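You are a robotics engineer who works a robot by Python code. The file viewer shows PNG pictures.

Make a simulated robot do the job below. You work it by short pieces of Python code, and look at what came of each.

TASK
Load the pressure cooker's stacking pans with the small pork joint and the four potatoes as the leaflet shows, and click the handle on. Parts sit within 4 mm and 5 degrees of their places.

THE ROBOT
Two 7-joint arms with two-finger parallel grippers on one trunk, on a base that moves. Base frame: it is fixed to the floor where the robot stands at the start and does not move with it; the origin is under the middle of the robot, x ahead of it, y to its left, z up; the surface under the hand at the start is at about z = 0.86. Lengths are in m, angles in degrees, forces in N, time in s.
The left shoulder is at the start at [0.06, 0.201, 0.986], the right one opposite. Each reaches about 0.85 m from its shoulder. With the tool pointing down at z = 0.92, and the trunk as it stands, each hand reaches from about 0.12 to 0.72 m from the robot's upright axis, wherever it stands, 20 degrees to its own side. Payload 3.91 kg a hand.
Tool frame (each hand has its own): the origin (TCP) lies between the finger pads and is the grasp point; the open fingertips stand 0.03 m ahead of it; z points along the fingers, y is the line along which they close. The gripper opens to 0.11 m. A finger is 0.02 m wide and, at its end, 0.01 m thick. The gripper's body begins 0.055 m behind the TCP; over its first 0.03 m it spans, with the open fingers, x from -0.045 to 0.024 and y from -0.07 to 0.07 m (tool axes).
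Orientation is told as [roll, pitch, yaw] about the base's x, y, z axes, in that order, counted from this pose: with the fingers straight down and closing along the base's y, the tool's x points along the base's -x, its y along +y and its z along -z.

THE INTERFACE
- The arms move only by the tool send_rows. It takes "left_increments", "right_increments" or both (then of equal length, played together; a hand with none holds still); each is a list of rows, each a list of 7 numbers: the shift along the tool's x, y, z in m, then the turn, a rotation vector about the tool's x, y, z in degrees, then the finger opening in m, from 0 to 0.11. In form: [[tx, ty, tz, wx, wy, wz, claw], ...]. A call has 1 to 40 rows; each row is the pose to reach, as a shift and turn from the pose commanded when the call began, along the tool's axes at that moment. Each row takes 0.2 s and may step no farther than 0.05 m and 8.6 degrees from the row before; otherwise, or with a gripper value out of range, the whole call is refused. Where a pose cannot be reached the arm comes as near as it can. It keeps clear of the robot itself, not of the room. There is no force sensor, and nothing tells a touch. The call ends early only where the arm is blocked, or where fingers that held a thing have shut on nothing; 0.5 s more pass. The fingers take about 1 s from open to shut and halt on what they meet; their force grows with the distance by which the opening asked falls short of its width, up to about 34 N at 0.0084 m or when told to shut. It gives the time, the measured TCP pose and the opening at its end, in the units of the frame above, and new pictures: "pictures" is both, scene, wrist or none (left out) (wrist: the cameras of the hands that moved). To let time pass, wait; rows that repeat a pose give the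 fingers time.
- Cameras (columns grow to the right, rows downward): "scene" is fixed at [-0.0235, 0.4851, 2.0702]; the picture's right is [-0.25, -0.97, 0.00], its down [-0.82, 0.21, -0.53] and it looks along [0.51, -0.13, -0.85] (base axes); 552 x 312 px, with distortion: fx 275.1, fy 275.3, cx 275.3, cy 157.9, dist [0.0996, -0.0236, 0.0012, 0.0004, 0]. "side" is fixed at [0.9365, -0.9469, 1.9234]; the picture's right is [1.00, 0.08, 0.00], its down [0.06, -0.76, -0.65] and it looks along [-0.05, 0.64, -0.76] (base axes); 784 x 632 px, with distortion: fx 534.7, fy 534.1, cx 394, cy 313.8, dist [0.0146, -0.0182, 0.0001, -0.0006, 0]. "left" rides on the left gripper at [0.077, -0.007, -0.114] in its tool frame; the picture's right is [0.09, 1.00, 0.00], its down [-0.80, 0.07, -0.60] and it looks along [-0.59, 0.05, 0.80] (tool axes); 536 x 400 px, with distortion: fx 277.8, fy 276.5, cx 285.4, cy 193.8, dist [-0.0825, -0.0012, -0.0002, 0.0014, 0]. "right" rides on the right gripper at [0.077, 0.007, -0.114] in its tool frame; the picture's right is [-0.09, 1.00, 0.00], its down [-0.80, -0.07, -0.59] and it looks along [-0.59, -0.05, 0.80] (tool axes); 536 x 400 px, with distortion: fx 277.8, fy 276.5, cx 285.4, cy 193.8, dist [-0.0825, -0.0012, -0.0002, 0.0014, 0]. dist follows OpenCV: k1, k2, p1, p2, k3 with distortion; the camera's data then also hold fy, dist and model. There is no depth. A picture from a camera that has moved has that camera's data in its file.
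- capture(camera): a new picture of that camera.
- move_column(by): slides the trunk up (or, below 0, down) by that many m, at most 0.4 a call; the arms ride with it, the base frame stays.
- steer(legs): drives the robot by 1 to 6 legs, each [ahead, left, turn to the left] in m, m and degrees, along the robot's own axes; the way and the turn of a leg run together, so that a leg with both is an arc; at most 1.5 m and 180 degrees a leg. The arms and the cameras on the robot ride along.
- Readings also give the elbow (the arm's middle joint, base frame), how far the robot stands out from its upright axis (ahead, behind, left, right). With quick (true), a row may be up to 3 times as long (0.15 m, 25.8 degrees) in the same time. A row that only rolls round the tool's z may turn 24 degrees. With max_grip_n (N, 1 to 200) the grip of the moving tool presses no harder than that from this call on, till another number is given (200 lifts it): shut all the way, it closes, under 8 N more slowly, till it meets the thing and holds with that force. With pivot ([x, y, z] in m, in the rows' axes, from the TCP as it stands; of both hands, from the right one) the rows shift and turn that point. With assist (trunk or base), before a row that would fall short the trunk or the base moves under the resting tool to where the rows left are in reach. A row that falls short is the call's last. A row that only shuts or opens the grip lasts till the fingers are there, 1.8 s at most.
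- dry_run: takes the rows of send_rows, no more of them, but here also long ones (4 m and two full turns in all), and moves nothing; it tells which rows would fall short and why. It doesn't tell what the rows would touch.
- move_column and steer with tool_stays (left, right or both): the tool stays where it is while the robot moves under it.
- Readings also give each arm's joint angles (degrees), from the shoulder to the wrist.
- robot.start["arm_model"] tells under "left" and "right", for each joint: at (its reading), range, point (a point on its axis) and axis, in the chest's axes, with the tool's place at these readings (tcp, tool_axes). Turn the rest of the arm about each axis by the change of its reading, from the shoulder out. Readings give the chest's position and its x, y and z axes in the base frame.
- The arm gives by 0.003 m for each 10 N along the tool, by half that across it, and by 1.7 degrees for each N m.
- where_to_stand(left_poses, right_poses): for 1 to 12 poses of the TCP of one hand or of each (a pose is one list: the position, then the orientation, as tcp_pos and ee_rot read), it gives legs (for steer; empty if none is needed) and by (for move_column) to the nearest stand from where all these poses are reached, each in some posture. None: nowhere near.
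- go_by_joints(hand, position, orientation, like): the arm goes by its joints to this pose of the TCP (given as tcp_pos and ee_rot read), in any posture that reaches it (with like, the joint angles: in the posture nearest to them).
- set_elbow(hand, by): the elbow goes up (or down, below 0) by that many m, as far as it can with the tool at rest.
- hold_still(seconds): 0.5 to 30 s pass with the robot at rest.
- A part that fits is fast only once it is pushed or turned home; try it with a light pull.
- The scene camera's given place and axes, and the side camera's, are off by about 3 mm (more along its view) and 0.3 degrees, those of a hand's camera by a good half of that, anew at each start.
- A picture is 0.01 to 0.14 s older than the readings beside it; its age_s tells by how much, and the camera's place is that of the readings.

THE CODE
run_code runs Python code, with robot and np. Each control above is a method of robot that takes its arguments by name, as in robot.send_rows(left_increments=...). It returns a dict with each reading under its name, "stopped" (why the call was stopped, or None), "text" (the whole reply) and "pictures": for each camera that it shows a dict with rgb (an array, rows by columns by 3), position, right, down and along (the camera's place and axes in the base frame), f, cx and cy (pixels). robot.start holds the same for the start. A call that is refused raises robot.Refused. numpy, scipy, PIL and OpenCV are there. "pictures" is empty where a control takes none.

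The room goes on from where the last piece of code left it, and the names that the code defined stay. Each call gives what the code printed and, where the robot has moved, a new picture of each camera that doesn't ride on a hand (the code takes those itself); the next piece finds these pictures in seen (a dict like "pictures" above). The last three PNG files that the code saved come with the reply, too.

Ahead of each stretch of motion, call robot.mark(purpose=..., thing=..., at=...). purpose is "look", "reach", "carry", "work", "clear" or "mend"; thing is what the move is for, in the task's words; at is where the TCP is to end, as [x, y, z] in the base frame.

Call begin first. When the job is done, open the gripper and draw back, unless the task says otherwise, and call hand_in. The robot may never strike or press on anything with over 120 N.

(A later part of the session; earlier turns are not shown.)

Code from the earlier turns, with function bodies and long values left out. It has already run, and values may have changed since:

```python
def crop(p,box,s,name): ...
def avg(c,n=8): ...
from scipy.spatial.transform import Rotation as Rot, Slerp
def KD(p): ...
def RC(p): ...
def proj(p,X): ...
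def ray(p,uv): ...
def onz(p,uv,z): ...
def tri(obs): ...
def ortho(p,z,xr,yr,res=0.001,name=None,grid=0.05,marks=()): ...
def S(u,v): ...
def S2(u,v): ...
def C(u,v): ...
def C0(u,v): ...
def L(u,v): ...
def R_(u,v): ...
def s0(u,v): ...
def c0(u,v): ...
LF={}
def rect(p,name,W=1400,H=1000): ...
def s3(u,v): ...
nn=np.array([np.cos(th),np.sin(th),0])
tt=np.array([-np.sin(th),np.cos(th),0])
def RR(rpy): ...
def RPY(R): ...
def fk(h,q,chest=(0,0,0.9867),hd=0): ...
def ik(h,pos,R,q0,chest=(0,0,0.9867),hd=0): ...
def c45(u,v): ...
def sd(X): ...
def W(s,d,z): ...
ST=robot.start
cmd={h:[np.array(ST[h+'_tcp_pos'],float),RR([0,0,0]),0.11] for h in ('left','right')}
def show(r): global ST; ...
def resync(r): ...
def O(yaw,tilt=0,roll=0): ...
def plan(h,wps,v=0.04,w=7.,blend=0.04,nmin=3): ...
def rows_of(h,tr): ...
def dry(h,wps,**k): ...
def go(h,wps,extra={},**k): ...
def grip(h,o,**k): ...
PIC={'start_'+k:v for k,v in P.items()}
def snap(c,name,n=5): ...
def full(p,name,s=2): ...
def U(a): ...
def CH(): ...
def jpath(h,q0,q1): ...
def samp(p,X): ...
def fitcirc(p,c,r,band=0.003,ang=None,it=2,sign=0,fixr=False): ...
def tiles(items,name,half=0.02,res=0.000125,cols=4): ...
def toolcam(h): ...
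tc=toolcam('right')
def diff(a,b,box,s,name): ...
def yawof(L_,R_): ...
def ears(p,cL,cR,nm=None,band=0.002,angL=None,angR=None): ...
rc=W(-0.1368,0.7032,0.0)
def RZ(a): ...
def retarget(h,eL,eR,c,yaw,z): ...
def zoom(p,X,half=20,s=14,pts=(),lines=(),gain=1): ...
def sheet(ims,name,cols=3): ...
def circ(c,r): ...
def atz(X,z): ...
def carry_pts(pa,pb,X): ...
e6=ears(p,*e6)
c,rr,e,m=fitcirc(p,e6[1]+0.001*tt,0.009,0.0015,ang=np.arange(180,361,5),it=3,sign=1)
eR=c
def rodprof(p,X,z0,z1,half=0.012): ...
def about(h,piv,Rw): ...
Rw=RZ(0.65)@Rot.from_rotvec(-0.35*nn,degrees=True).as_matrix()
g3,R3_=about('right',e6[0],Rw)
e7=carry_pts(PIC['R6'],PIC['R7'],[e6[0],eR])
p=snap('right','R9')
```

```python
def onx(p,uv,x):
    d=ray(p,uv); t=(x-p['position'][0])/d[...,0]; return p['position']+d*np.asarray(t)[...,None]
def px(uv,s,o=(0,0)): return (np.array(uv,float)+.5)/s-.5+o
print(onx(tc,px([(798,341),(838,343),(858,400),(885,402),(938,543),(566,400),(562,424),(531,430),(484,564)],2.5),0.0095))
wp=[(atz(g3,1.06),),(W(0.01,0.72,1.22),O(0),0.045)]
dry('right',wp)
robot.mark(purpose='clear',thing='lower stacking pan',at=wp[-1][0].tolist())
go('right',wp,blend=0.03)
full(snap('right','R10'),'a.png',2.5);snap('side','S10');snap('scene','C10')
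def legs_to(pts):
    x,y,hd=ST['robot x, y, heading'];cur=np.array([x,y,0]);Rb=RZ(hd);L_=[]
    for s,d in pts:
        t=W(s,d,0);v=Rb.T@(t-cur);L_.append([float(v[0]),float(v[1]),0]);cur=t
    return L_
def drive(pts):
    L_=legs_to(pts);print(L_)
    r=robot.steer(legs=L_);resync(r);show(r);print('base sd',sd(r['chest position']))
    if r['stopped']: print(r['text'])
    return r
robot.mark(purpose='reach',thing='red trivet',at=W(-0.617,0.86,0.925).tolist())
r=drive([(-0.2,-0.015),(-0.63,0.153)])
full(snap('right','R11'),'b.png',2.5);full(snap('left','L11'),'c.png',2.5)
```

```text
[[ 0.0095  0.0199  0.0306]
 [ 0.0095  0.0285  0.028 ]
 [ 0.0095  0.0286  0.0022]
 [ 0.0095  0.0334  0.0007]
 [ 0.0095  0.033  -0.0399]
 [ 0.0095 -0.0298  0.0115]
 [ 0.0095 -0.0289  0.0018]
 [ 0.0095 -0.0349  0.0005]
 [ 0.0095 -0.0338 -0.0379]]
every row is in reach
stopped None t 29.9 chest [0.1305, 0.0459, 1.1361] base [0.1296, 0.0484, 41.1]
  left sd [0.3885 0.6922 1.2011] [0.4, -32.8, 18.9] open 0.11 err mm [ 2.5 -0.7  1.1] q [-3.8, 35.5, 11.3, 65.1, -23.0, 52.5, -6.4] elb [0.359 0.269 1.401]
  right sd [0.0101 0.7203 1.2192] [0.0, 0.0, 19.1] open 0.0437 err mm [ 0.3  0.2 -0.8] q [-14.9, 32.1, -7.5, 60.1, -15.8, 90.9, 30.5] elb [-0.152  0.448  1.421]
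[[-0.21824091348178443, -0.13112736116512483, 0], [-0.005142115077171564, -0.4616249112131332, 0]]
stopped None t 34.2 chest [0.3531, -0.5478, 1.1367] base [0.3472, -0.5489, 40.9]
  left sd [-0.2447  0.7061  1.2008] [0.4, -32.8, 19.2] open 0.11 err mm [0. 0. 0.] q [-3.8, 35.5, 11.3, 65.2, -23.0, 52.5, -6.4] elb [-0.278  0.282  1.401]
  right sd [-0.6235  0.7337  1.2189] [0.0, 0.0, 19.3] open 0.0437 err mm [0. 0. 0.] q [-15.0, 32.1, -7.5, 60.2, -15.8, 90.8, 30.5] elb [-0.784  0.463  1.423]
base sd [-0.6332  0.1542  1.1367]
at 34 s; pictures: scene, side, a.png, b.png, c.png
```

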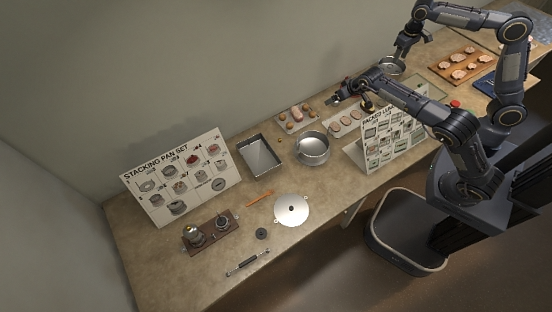

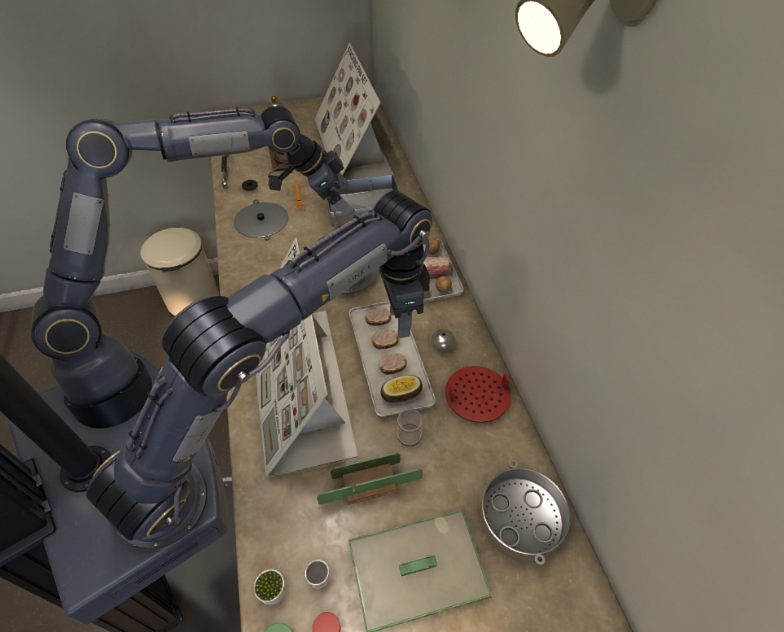

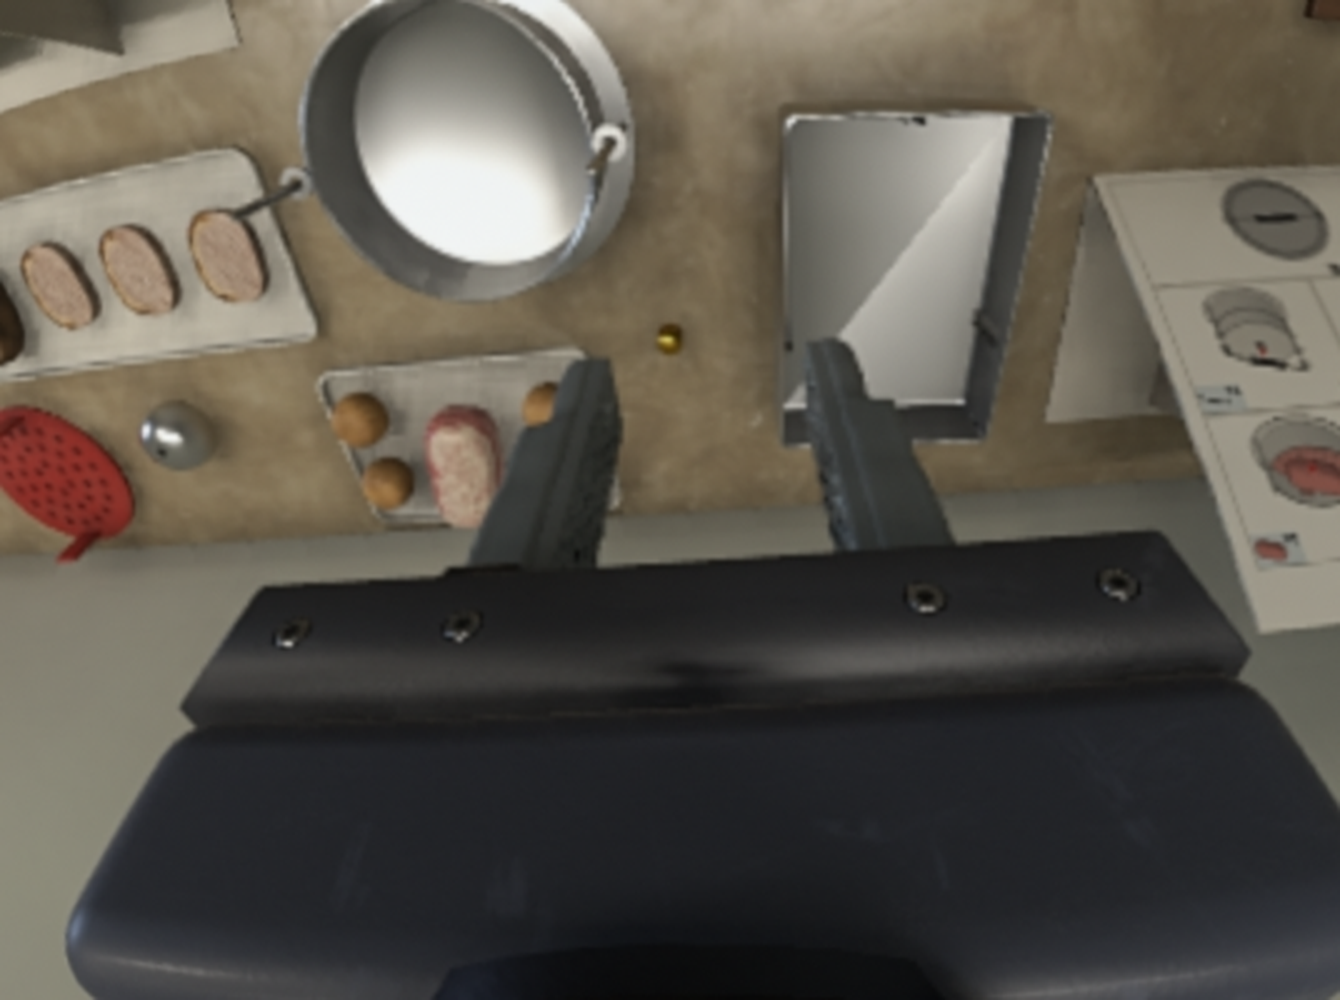

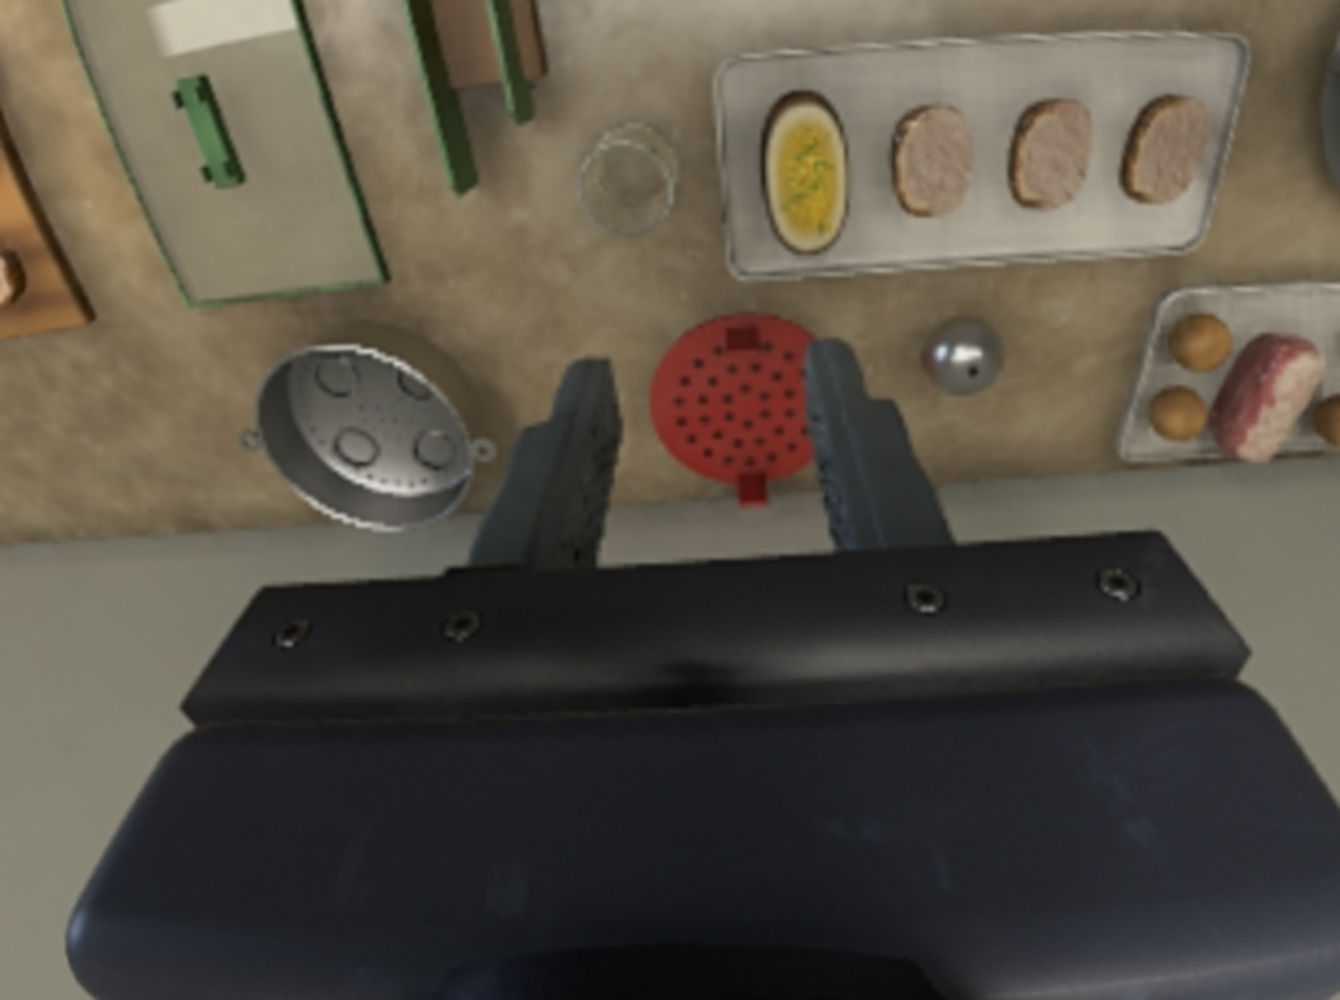

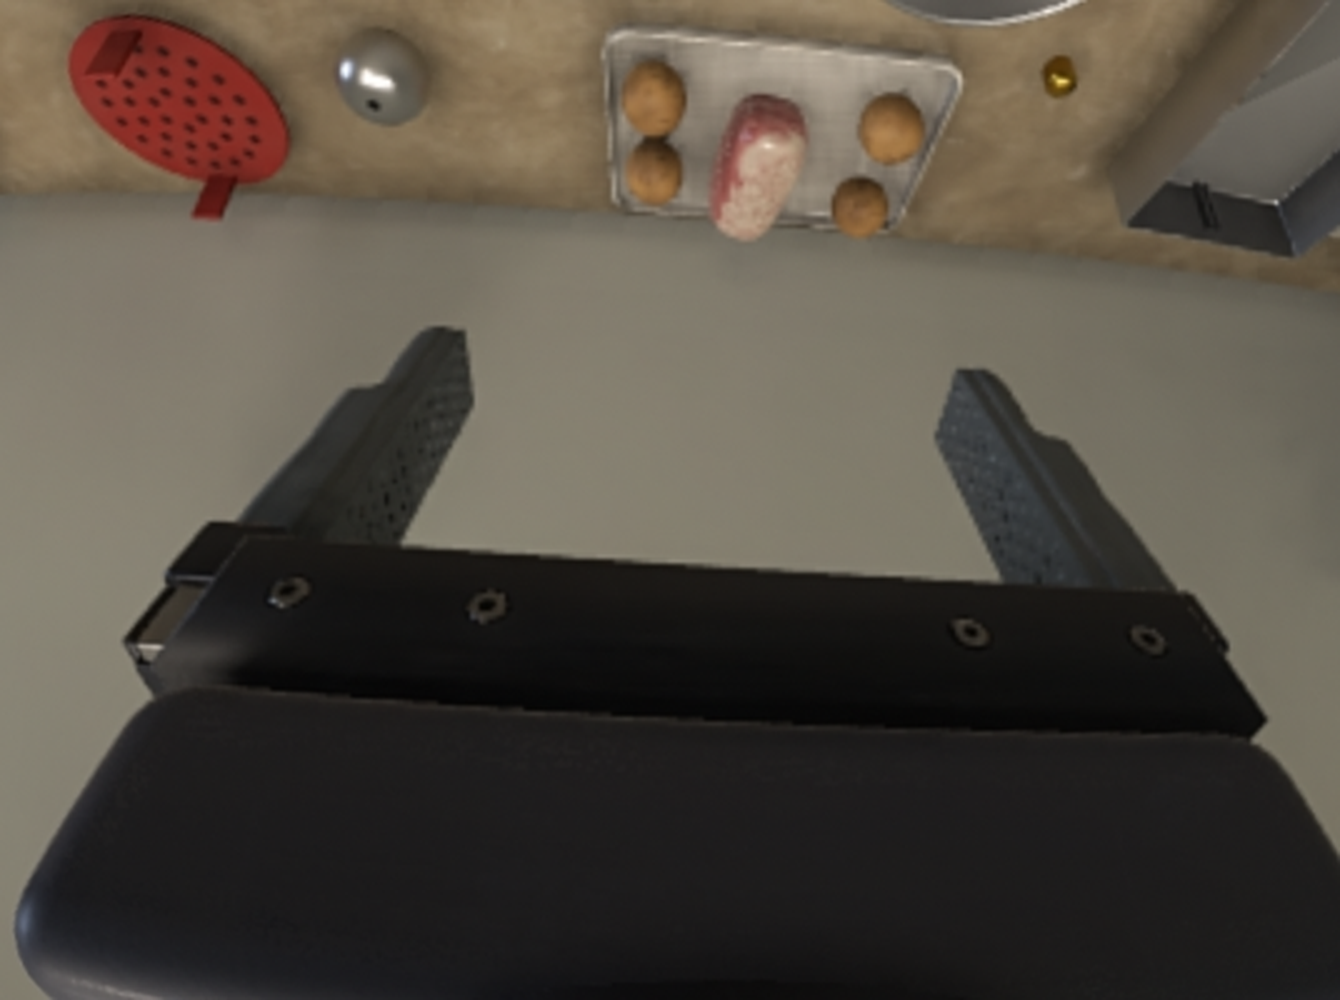

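```python
snap('side','S11');snap('scene','C11')
def o25(k,u,v): return (PIC[k],px((u,v),2.5))
for n,o in dict(nearTop=[o25('R11',743,349),o25('L11',102,73)],nearBase=[o25('R11',742,326),o25('L11',127,31)],farTop=[o25('R11',753,504),o25('L11',207,217),o25('R10',68,560)]).items():
    X,e=tri(o);print(n,sd(X),e)
ob=[]
for k,an in (('R11',None),('L11',None),('S11',None),('start_scene',None)):
    c,rr,e,m=fitcirc(PIC[k],[1.0705,-.282,.875],0.074,0.005,it=3);print(k,sd(c),rr,e,m);ob.append((PIC[k],proj(PIC[k],c)))
X,e=tri(ob);print(sd(X),e)
def segd(a,b,c,d):
    A=a+np.linspace(0,1,40)[:,None]*(b-a);B=c+np.linspace(0,1,60)[:,None]*(d-c)
    return np.linalg.norm(A[:,None]-B[None],axis=2).min()
def simulate(h,wps,every=3,ch=None,q=None,**k):
    q=np.array(ST[h+'_joint angles']) if q is None else q;ch=ch or CH();tr=plan(h,wps,**k)
    for i,(p,R,o) in enumerate(tr):
        q,e1,e2=ik(h,p,R,q,*ch);pts,_=fk(h,q,*ch)
        if i%every==0 or i==len(tr)-1: print(i,sd(p).round(3),q.round(0),round(e1,1),'elb',sd(pts[3]).round(3),'leaf',[round(segd(pts[a],pts[b],LF['pTL'],LF['pTR']),3) for a,b in((1,3),(3,5),(5,7))])
    return q
wp=[(W(-0.617,0.845,1.10),O(0),0.045),(W(-0.617,0.861,0.99),),(W(-0.617,0.861,0.915),)]
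simulate('right',wp);dry('right',wp)
```

```text
nearTop [-0.6137  0.8585  0.9107] [array([0.2, 0.5]), array([-0.3, -0.5])]
nearBase [-0.6133  0.858   0.8734] [array([0.1, 0.3]), array([-0.2, -0.3])]
farTop [-0.6145  0.9905  0.9101] [array([-0.2,  0.4]), array([ 1. , -0.7]), array([-0.8,  0.2])]
R11 [-0.6139  0.9212  0.875 ] 0.07411443688563003 0.0005690125458580886 55
L11 [-0.613  0.922  0.875] 0.07409874453022343 0.0008321940370435432 59
S11 [-0.617   0.9197  0.875 ] 0.07383598324042467 0.0003682386678314428 60
start_scene [-0.6091  0.9166  0.875 ] 0.07495520840344881 0.0009641961645000113 60
[-0.6142  0.9217  0.8717] [array([-0.2, -0.6]), array([ 0. , -1.5]), array([ 0.3, -0.4]), array([-0.1, -0.4])]
0 [-0.623  0.741  1.211] [-14.  34.  -8.  60. -16.  90.  30.] 0.0 elb [-0.781  0.472  1.417] leaf [np.float64(0.27), np.float64(0.291), np.float64(0.18)]
3 [-0.619  0.814  1.133] [ -7.  48.  -7.  48. -15.  86.  25.] 0.0 elb [-0.751  0.533  1.361] leaf [np.float64(0.219), np.float64(0.231), np.float64(0.232)]
6 [-0.617  0.856  1.026] [ -2.  60.  -7.  42. -14.  78.  23.] 0.0 elb [-0.736  0.575  1.297] leaf [np.float64(0.162), np.float64(0.166), np.float64(0.274)]
9 [-0.617  0.861  0.923] [  2.  69.  -7.  43. -14.  67.  23.] 0.0 elb [-0.729  0.596  1.248] leaf [np.float64(0.118), np.float64(0.118), np.float64(0.279)]
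10 [-0.617  0.861  0.915] [  2.  70.  -7.  43. -14.  67.  23.] 0.0 elb [-0.729  0.597  1.243] leaf [np.float64(0.114), np.float64(0.114), np.float64(0.279)]
every row is in reach
at 34 s; pictures: scene, side
```

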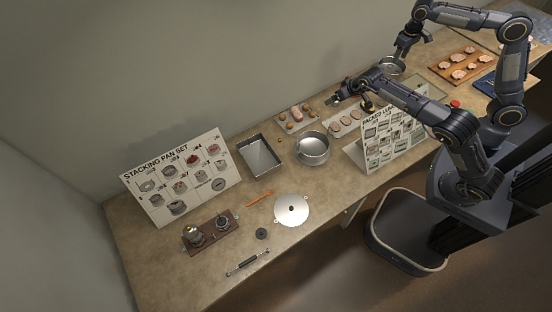

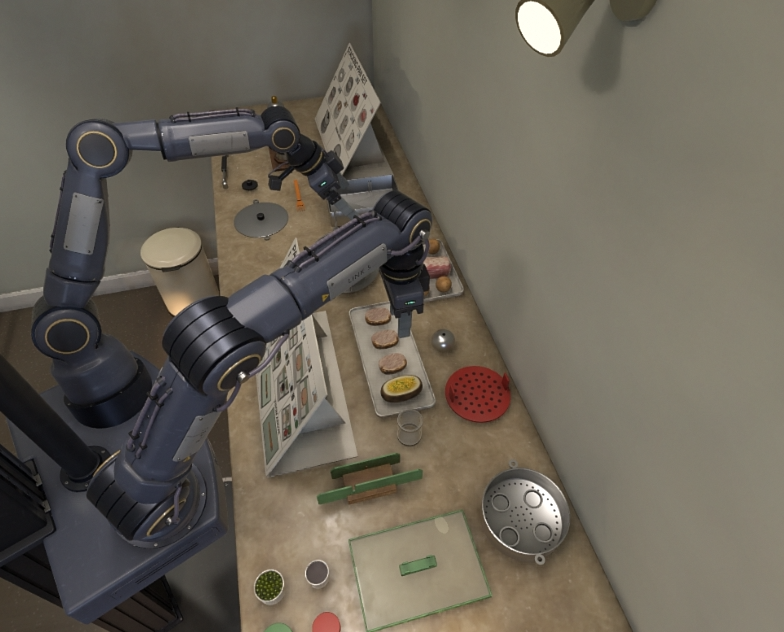

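```python
wp=[(W(-0.615,0.85,1.10),O(0),0.045),(W(-0.6135,0.862,0.965),)]
go('right',wp)
p=snap('right','R12');full(p,'a.png',2.5)
c,rr,e,m=fitcirc(p,W(-0.614,0.9215,.8735),0.074,0.004,ang=np.r_[np.arange(80,281,4)],it=3);print(sd(c),rr,e,m);tvc=c
crop(p,(245,90,325,170),12,'b.png')
snap('side','S12')
```

```text
stopped None t 36.6 chest [0.3528, -0.548, 1.1364] base [0.3471, -0.5488, 40.9]
  left sd [-0.2453  0.7063  1.2011] [0.4, -32.9, 19.0] open 0.11 err mm [ 0.4 -0.5  0.3] q [-3.8, 35.4, 11.3, 65.3, -23.0, 52.5, -6.4] elb [-0.277  0.282  1.402]
  right sd [-0.6141  0.8631  0.9651] [0.0, 0.1, 19.3] open 0.0437 err mm [ 1.2 -0.2  0.1] q [0.2, 65.6, -7.9, 41.6, -13.5, 72.1, 22.5] elb [-0.732  0.585  1.266]
[-0.6137  0.921   0.8735] 0.07256899131303764 0.00020342003345363846 47
at 37 s; pictures: scene, side, a.png, b.png
```

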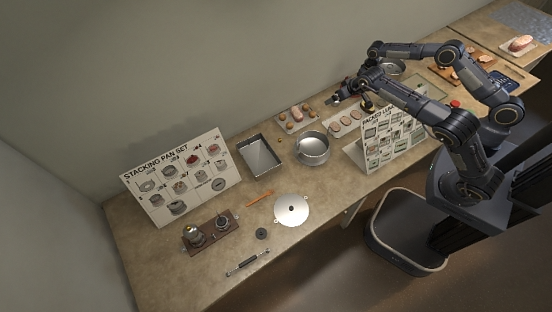

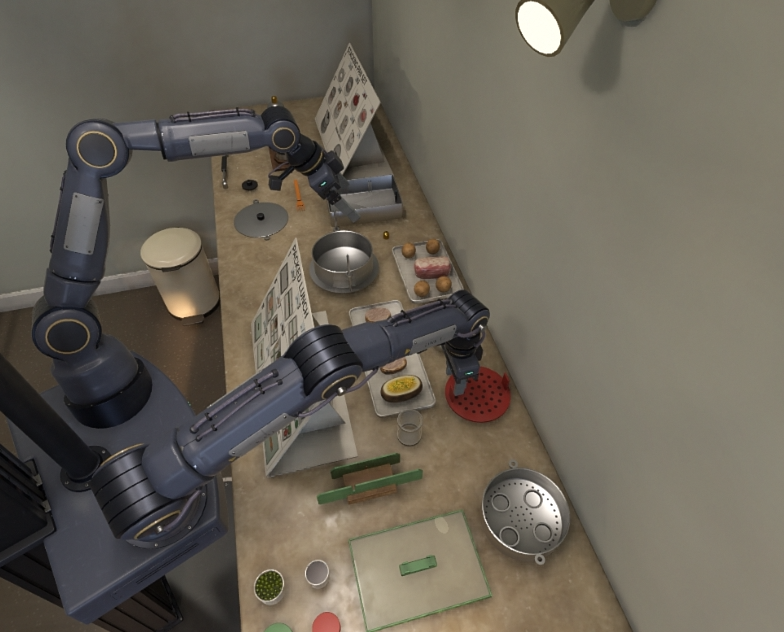

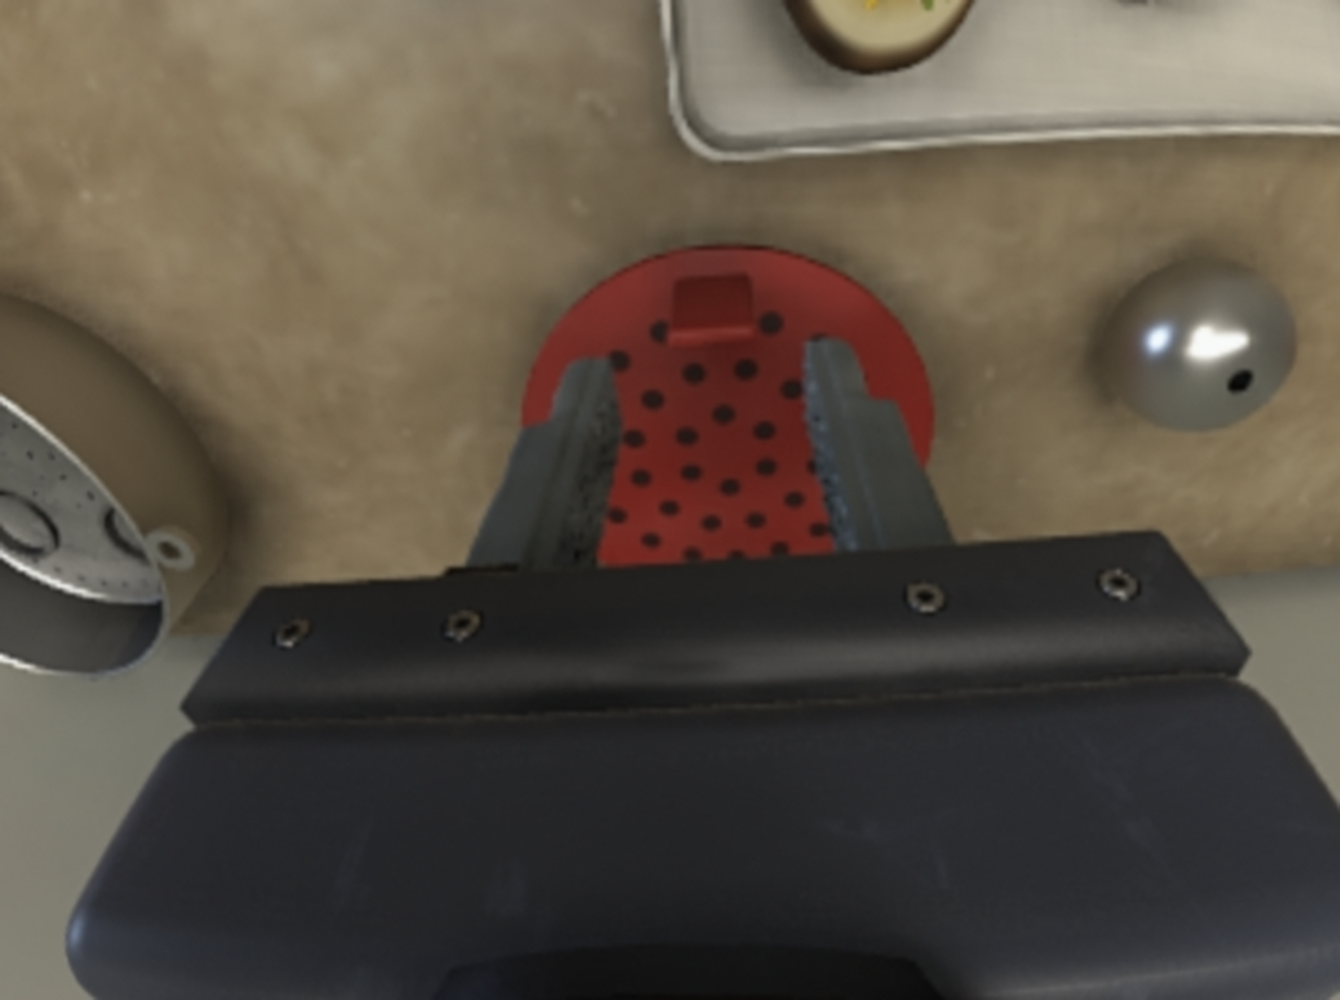

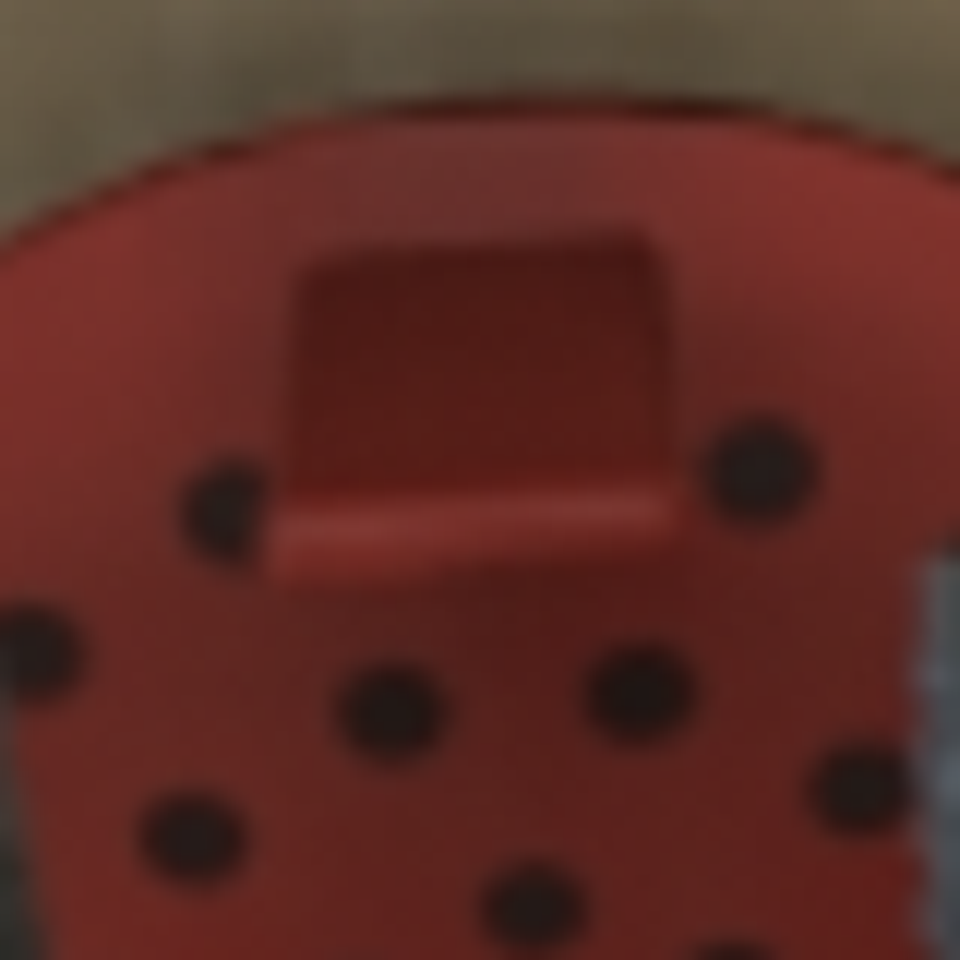

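```python
p=PIC['R12']
for z in (0.870,0.8735):
    print(z,'base',sd(onz(p,px([(300,262),(660,228)],12,(245,90)),z)))
    c,rr,e,m=fitcirc(p,W(-0.614,0.9215,z),0.074,0.004,ang=np.r_[np.arange(80,281,4)],it=3);print(sd(c),rr,e,m)
for z in (0.906,0.910,0.914): print(z,sd(onz(p,px([(275,505),(685,482),(272,588),(688,555)],12,(245,90)),z))[:,:2].round(4).tolist())
# steamer ears from this pass
ob=[]
for k in ('R11','R12','S11'):
    c,rr,e,m=fitcirc(PIC[k],onz(PIC[k],{'R11':px((483,450),2.5),'R12':px((171,549),2.5),'S11':S2(466,619)[1]}[k],0.91),0.009,0.002,sign=-1);ob.append((PIC[k],proj(PIC[k],c)));print(k,sd(c),rr)
X,e=tri(ob);print(sd(X),e)
X,e=tri([o25('R11',251,438),S2(600,1097)]);print(sd(X),e)
```

```text
0.87 base [[-0.6251  0.8593  0.87  ]
 [-0.6018  0.8591  0.87  ]]
[-0.6138  0.9233  0.87  ] 0.07380376497445763 0.00023973939691306068 47
0.8735 base [[-0.6248  0.8581  0.8735]
 [-0.6019  0.8579  0.8735]]
[-0.6137  0.921   0.8735] 0.07256899131303764 0.00020342003345363846 47
0.906 [[-0.6249, 0.8605], [-0.602, 0.8611], [-0.6257, 0.8655], [-0.6021, 0.8655]]
0.91 [[-0.6244, 0.8588], [-0.6021, 0.8594], [-0.6252, 0.8637], [-0.6022, 0.8637]]
0.914 [[-0.624, 0.8571], [-0.6022, 0.8576], [-0.6248, 0.8618], [-0.6023, 0.8619]]
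R11 [-0.8108  0.922   0.91  ] 0.009978558017386343
R12 [-0.81    0.9224  0.91  ] 0.008932364804071637
S11 [-0.8113  0.9202  0.91  ] 0.008627014377084777
[-0.8107  0.9217  0.9096] [array([ 0.1, -0.3]), array([-0.7, -0.9]), array([ 0.6, -0.4])]
[-0.9906  0.8977  0.9059] [array([-0., -0.]), array([ 0., -0.])]
at 37 s; pictures: none, as the robot has not moved
```

```python
CO={'right':np.array([0.0773,0.0077,-0.1143]),'left':np.array([0.077,-0.007,-0.1143])}
def cerr(p):
    h=p['cam'];return p['position']-p['cmd'][1]@CO[h]-p['cmd'][0]
print([(k,(sd(cerr(PIC[k]))*1000).round(1).tolist()) for k in PIC if PIC[k].get('cam')=='right'])
g=W(-0.6134,0.864,0.910)-cerr(PIC['R12'])
go('right',[(g,)],v=0.02)
grip('right',0.0)
p=snap('right','R13');full(p,'a.png',2)
if 0.016<ST['right_opening']<0.026:
    robot.mark(purpose='carry',thing='red trivet',at=W(-0.136,0.646,0.924).tolist())
    go('right',[(g+[0,0,0.07],)],v=0.025)
    p=snap('right','R14');full(p,'b.png',2);crop(snap('side','S14'),(420,310,540,430),7,'c.png')
```

```text
[('R1', [-1.2, 1.4, 0.1]), ('R2', [-1.5, 0.1, 0.7]), ('R3', [-1.5, -0.2, 0.6]), ('R4', [-1.7, -0.3, -0.0]), ('R5', [-1.9, -0.2, -0.5]), ('R6', [-2.1, -1.1, 0.4]), ('R7', [-1.8, -0.8, 0.1]), ('R8', [-1.5, -1.1, 1.9]), ('R9', [-0.6, 0.4, 1.7]), ('R10', [-1.4, 0.5, 1.4]), ('R11', [0.2, 0.2, 0.6]), ('R12', [-0.3, 0.9, 0.6])]
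stopped None t 38.3 chest [0.3528, -0.548, 1.1364] base [0.3471, -0.5488, 40.9]
  left sd [-0.2452  0.7063  1.2011] [0.4, -32.9, 19.0] open 0.11 err mm [ 0.4 -0.4  0.3] q [-3.8, 35.4, 11.3, 65.3, -23.0, 52.5, -6.4] elb [-0.277  0.282  1.402]
  right sd [-0.6134  0.8645  0.9107] [0.0, 0.1, 19.3] open 0.0437 err mm [1.4 0.2 1.3] q [2.0, 70.5, -8.0, 41.3, -13.5, 67.1, 22.4] elb [-0.722  0.594  1.235]
stopped None t 39.5 chest [0.3528, -0.548, 1.1364] base [0.3471, -0.5488, 40.9]
  left sd [-0.2452  0.7064  1.2011] [0.4, -32.9, 19.0] open 0.11 err mm [ 0.5 -0.4  0.3] q [-3.8, 35.4, 11.3, 65.3, -23.0, 52.5, -6.4] elb [-0.277  0.282  1.402]
  right sd [-0.6132  0.8641  0.911 ] [-0.1, 0.2, 19.2] open 0.0234 err mm [1.  0.3 1.6] q [2.0, 70.6, -8.0, 41.2, -13.5, 67.4, 22.4] elb [-0.722  0.594  1.235]
stopped None t 41.0 chest [0.3528, -0.5479, 1.1363] base [0.3471, -0.5488, 40.9]
  left sd [-0.2451  0.7065  1.201 ] [0.4, -32.9, 19.0] open 0.11 err mm [ 0.5 -0.3  0.2] q [-3.8, 35.4, 11.3, 65.2, -23.0, 52.5, -6.4] elb [-0.277  0.282  1.402]
  right sd [-0.6134  0.8635  0.9798] [-0.1, 0.3, 19.4] open 0.0234 err mm [ 0.5 -0.1  0.4] q [-0.2, 64.9, -8.0, 40.3, -13.2, 74.5, 22.2] elb [-0.729  0.584  1.273]
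at 41 s; pictures: scene, side, a.png, b.png, c.png
```

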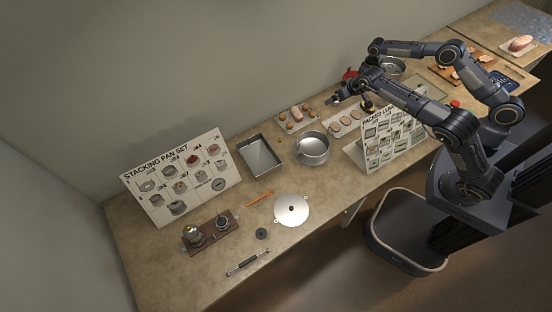

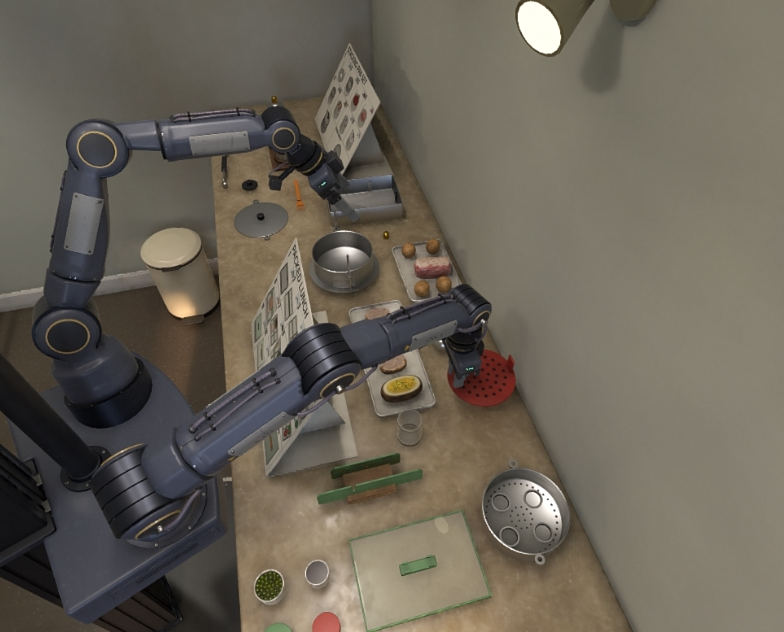

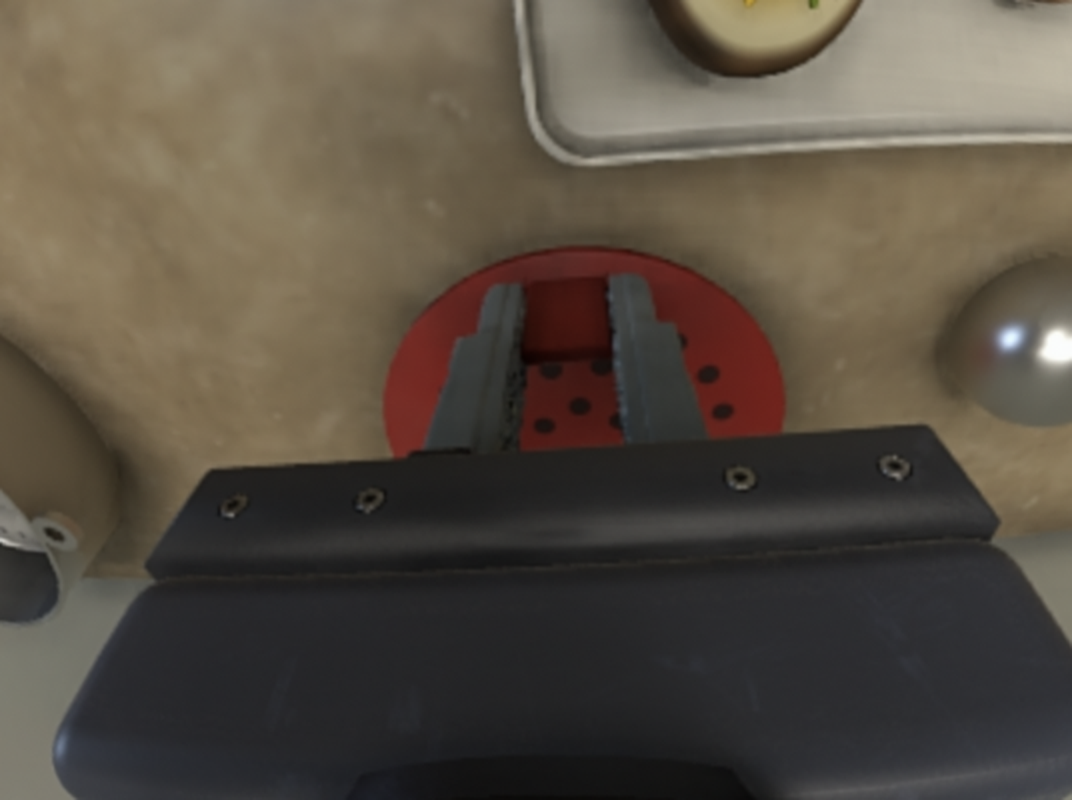

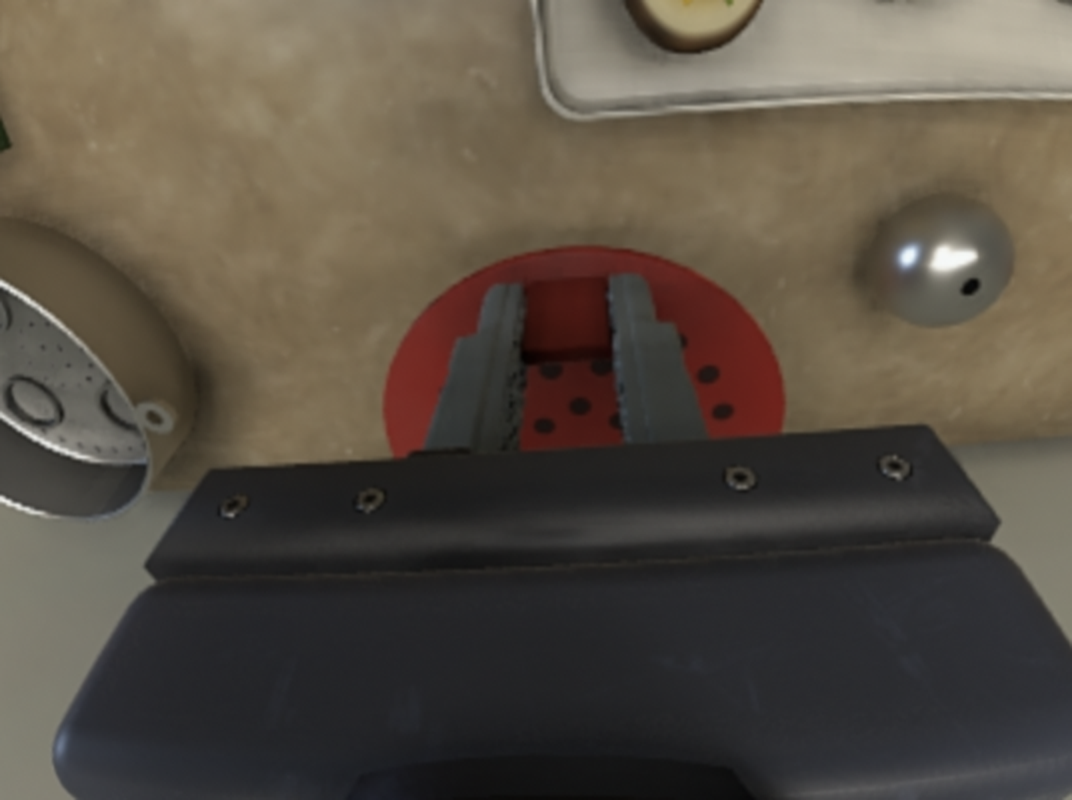

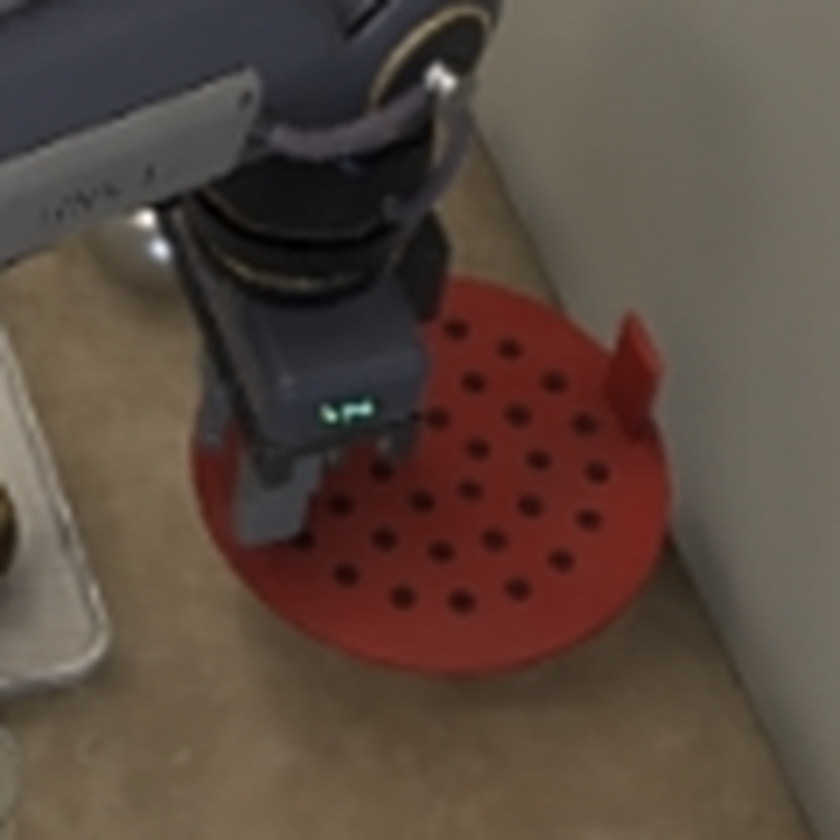

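```python
p=PIC['R13']
c,rr,e,m=fitcirc(p,W(-0.614,0.9226,.871),0.0735,0.003,ang=np.arange(80,281,4),it=3);print(sd(c),rr,e,m);tvc=c
wp=[(W(-0.64,0.81,1.15),),(W(-0.786,0.66,1.23),)]
dry('right',wp)
go('right',wp)
r=drive([(-0.2,-0.015),(0.02,0.153)])
full(snap('right','R15'),'a.png',2)
if r['stopped'] is None:
    go('right',[(W(-0.136,0.646,1.10),O(0)),(W(-0.136,0.646,1.06),)])
    full(snap('right','R16'),'b.png',2.5);crop(snap('side','S16'),(290,170,400,300),8,'c.png')
```

```text
[-0.6136  0.922   0.871 ] 0.07303693317895327 0.0001971832814437885 47
every row is in reach
stopped None t 44.0 chest [0.3523, -0.5499, 1.137] base [0.3471, -0.5488, 40.9]
  left sd [-0.2444  0.7066  1.2002] [0.4, -32.9, 19.0] open 0.11 err mm [ 0.4  0.5 -0.6] q [-3.8, 35.6, 11.4, 64.9, -23.0, 52.6, -6.5] elb [-0.275  0.282  1.4  ]
  right sd [-0.7875  0.6608  1.2309] [0.1, 0.2, 19.1] open 0.0234 err mm [ 1.2 -1.2  0.9] q [-6.8, 7.4, -11.4, 84.2, -18.5, 87.3, 18.2] elb [-0.885  0.364  1.451]
[[0.008831220433403923, 0.4619134535245632, 0], [0.23763371467426878, 0.14196555092735777, 0]]
stopped None t 48.9 chest [0.1394, 0.0662, 1.1365] base [0.1349, 0.0671, 40.9]
  left sd [0.4048 0.705  1.2003] [0.4, -32.9, 19.0] open 0.11 err mm [0. 0. 0.] q [-3.8, 35.6, 11.3, 65.0, -23.0, 52.6, -6.5] elb [0.374 0.284 1.399]
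  right sd [-0.1373  0.6608  1.2313] [0.1, 0.2, 19.1] open 0.0234 err mm [0. 0. 0.] q [-6.8, 7.3, -11.3, 84.3, -18.5, 87.2, 18.2] elb [-0.234  0.362  1.454]
base sd [0.0169 0.1534 1.1365]
stopped None t 50.5 chest [0.1396, 0.0663, 1.1365] base [0.1348, 0.067, 40.9]
  left sd [0.4048 0.7053 1.2   ] [0.4, -32.9, 19.0] open 0.11 err mm [ 0.3  0.1 -0.3] q [-3.8, 35.6, 11.3, 65.0, -23.0, 52.5, -6.5] elb [0.374 0.284 1.399]
  right sd [-0.1357  0.6452  1.0596] [0.0, 0.4, 19.4] open 0.0234 err mm [-0.8 -0.  -0.4] q [-0.6, 14.5, -14.7, 107.6, -19.4, 55.3, 19.0] elb [-0.219  0.4    1.444]
at 51 s; pictures: scene, side, a.png, b.png, c.png
```

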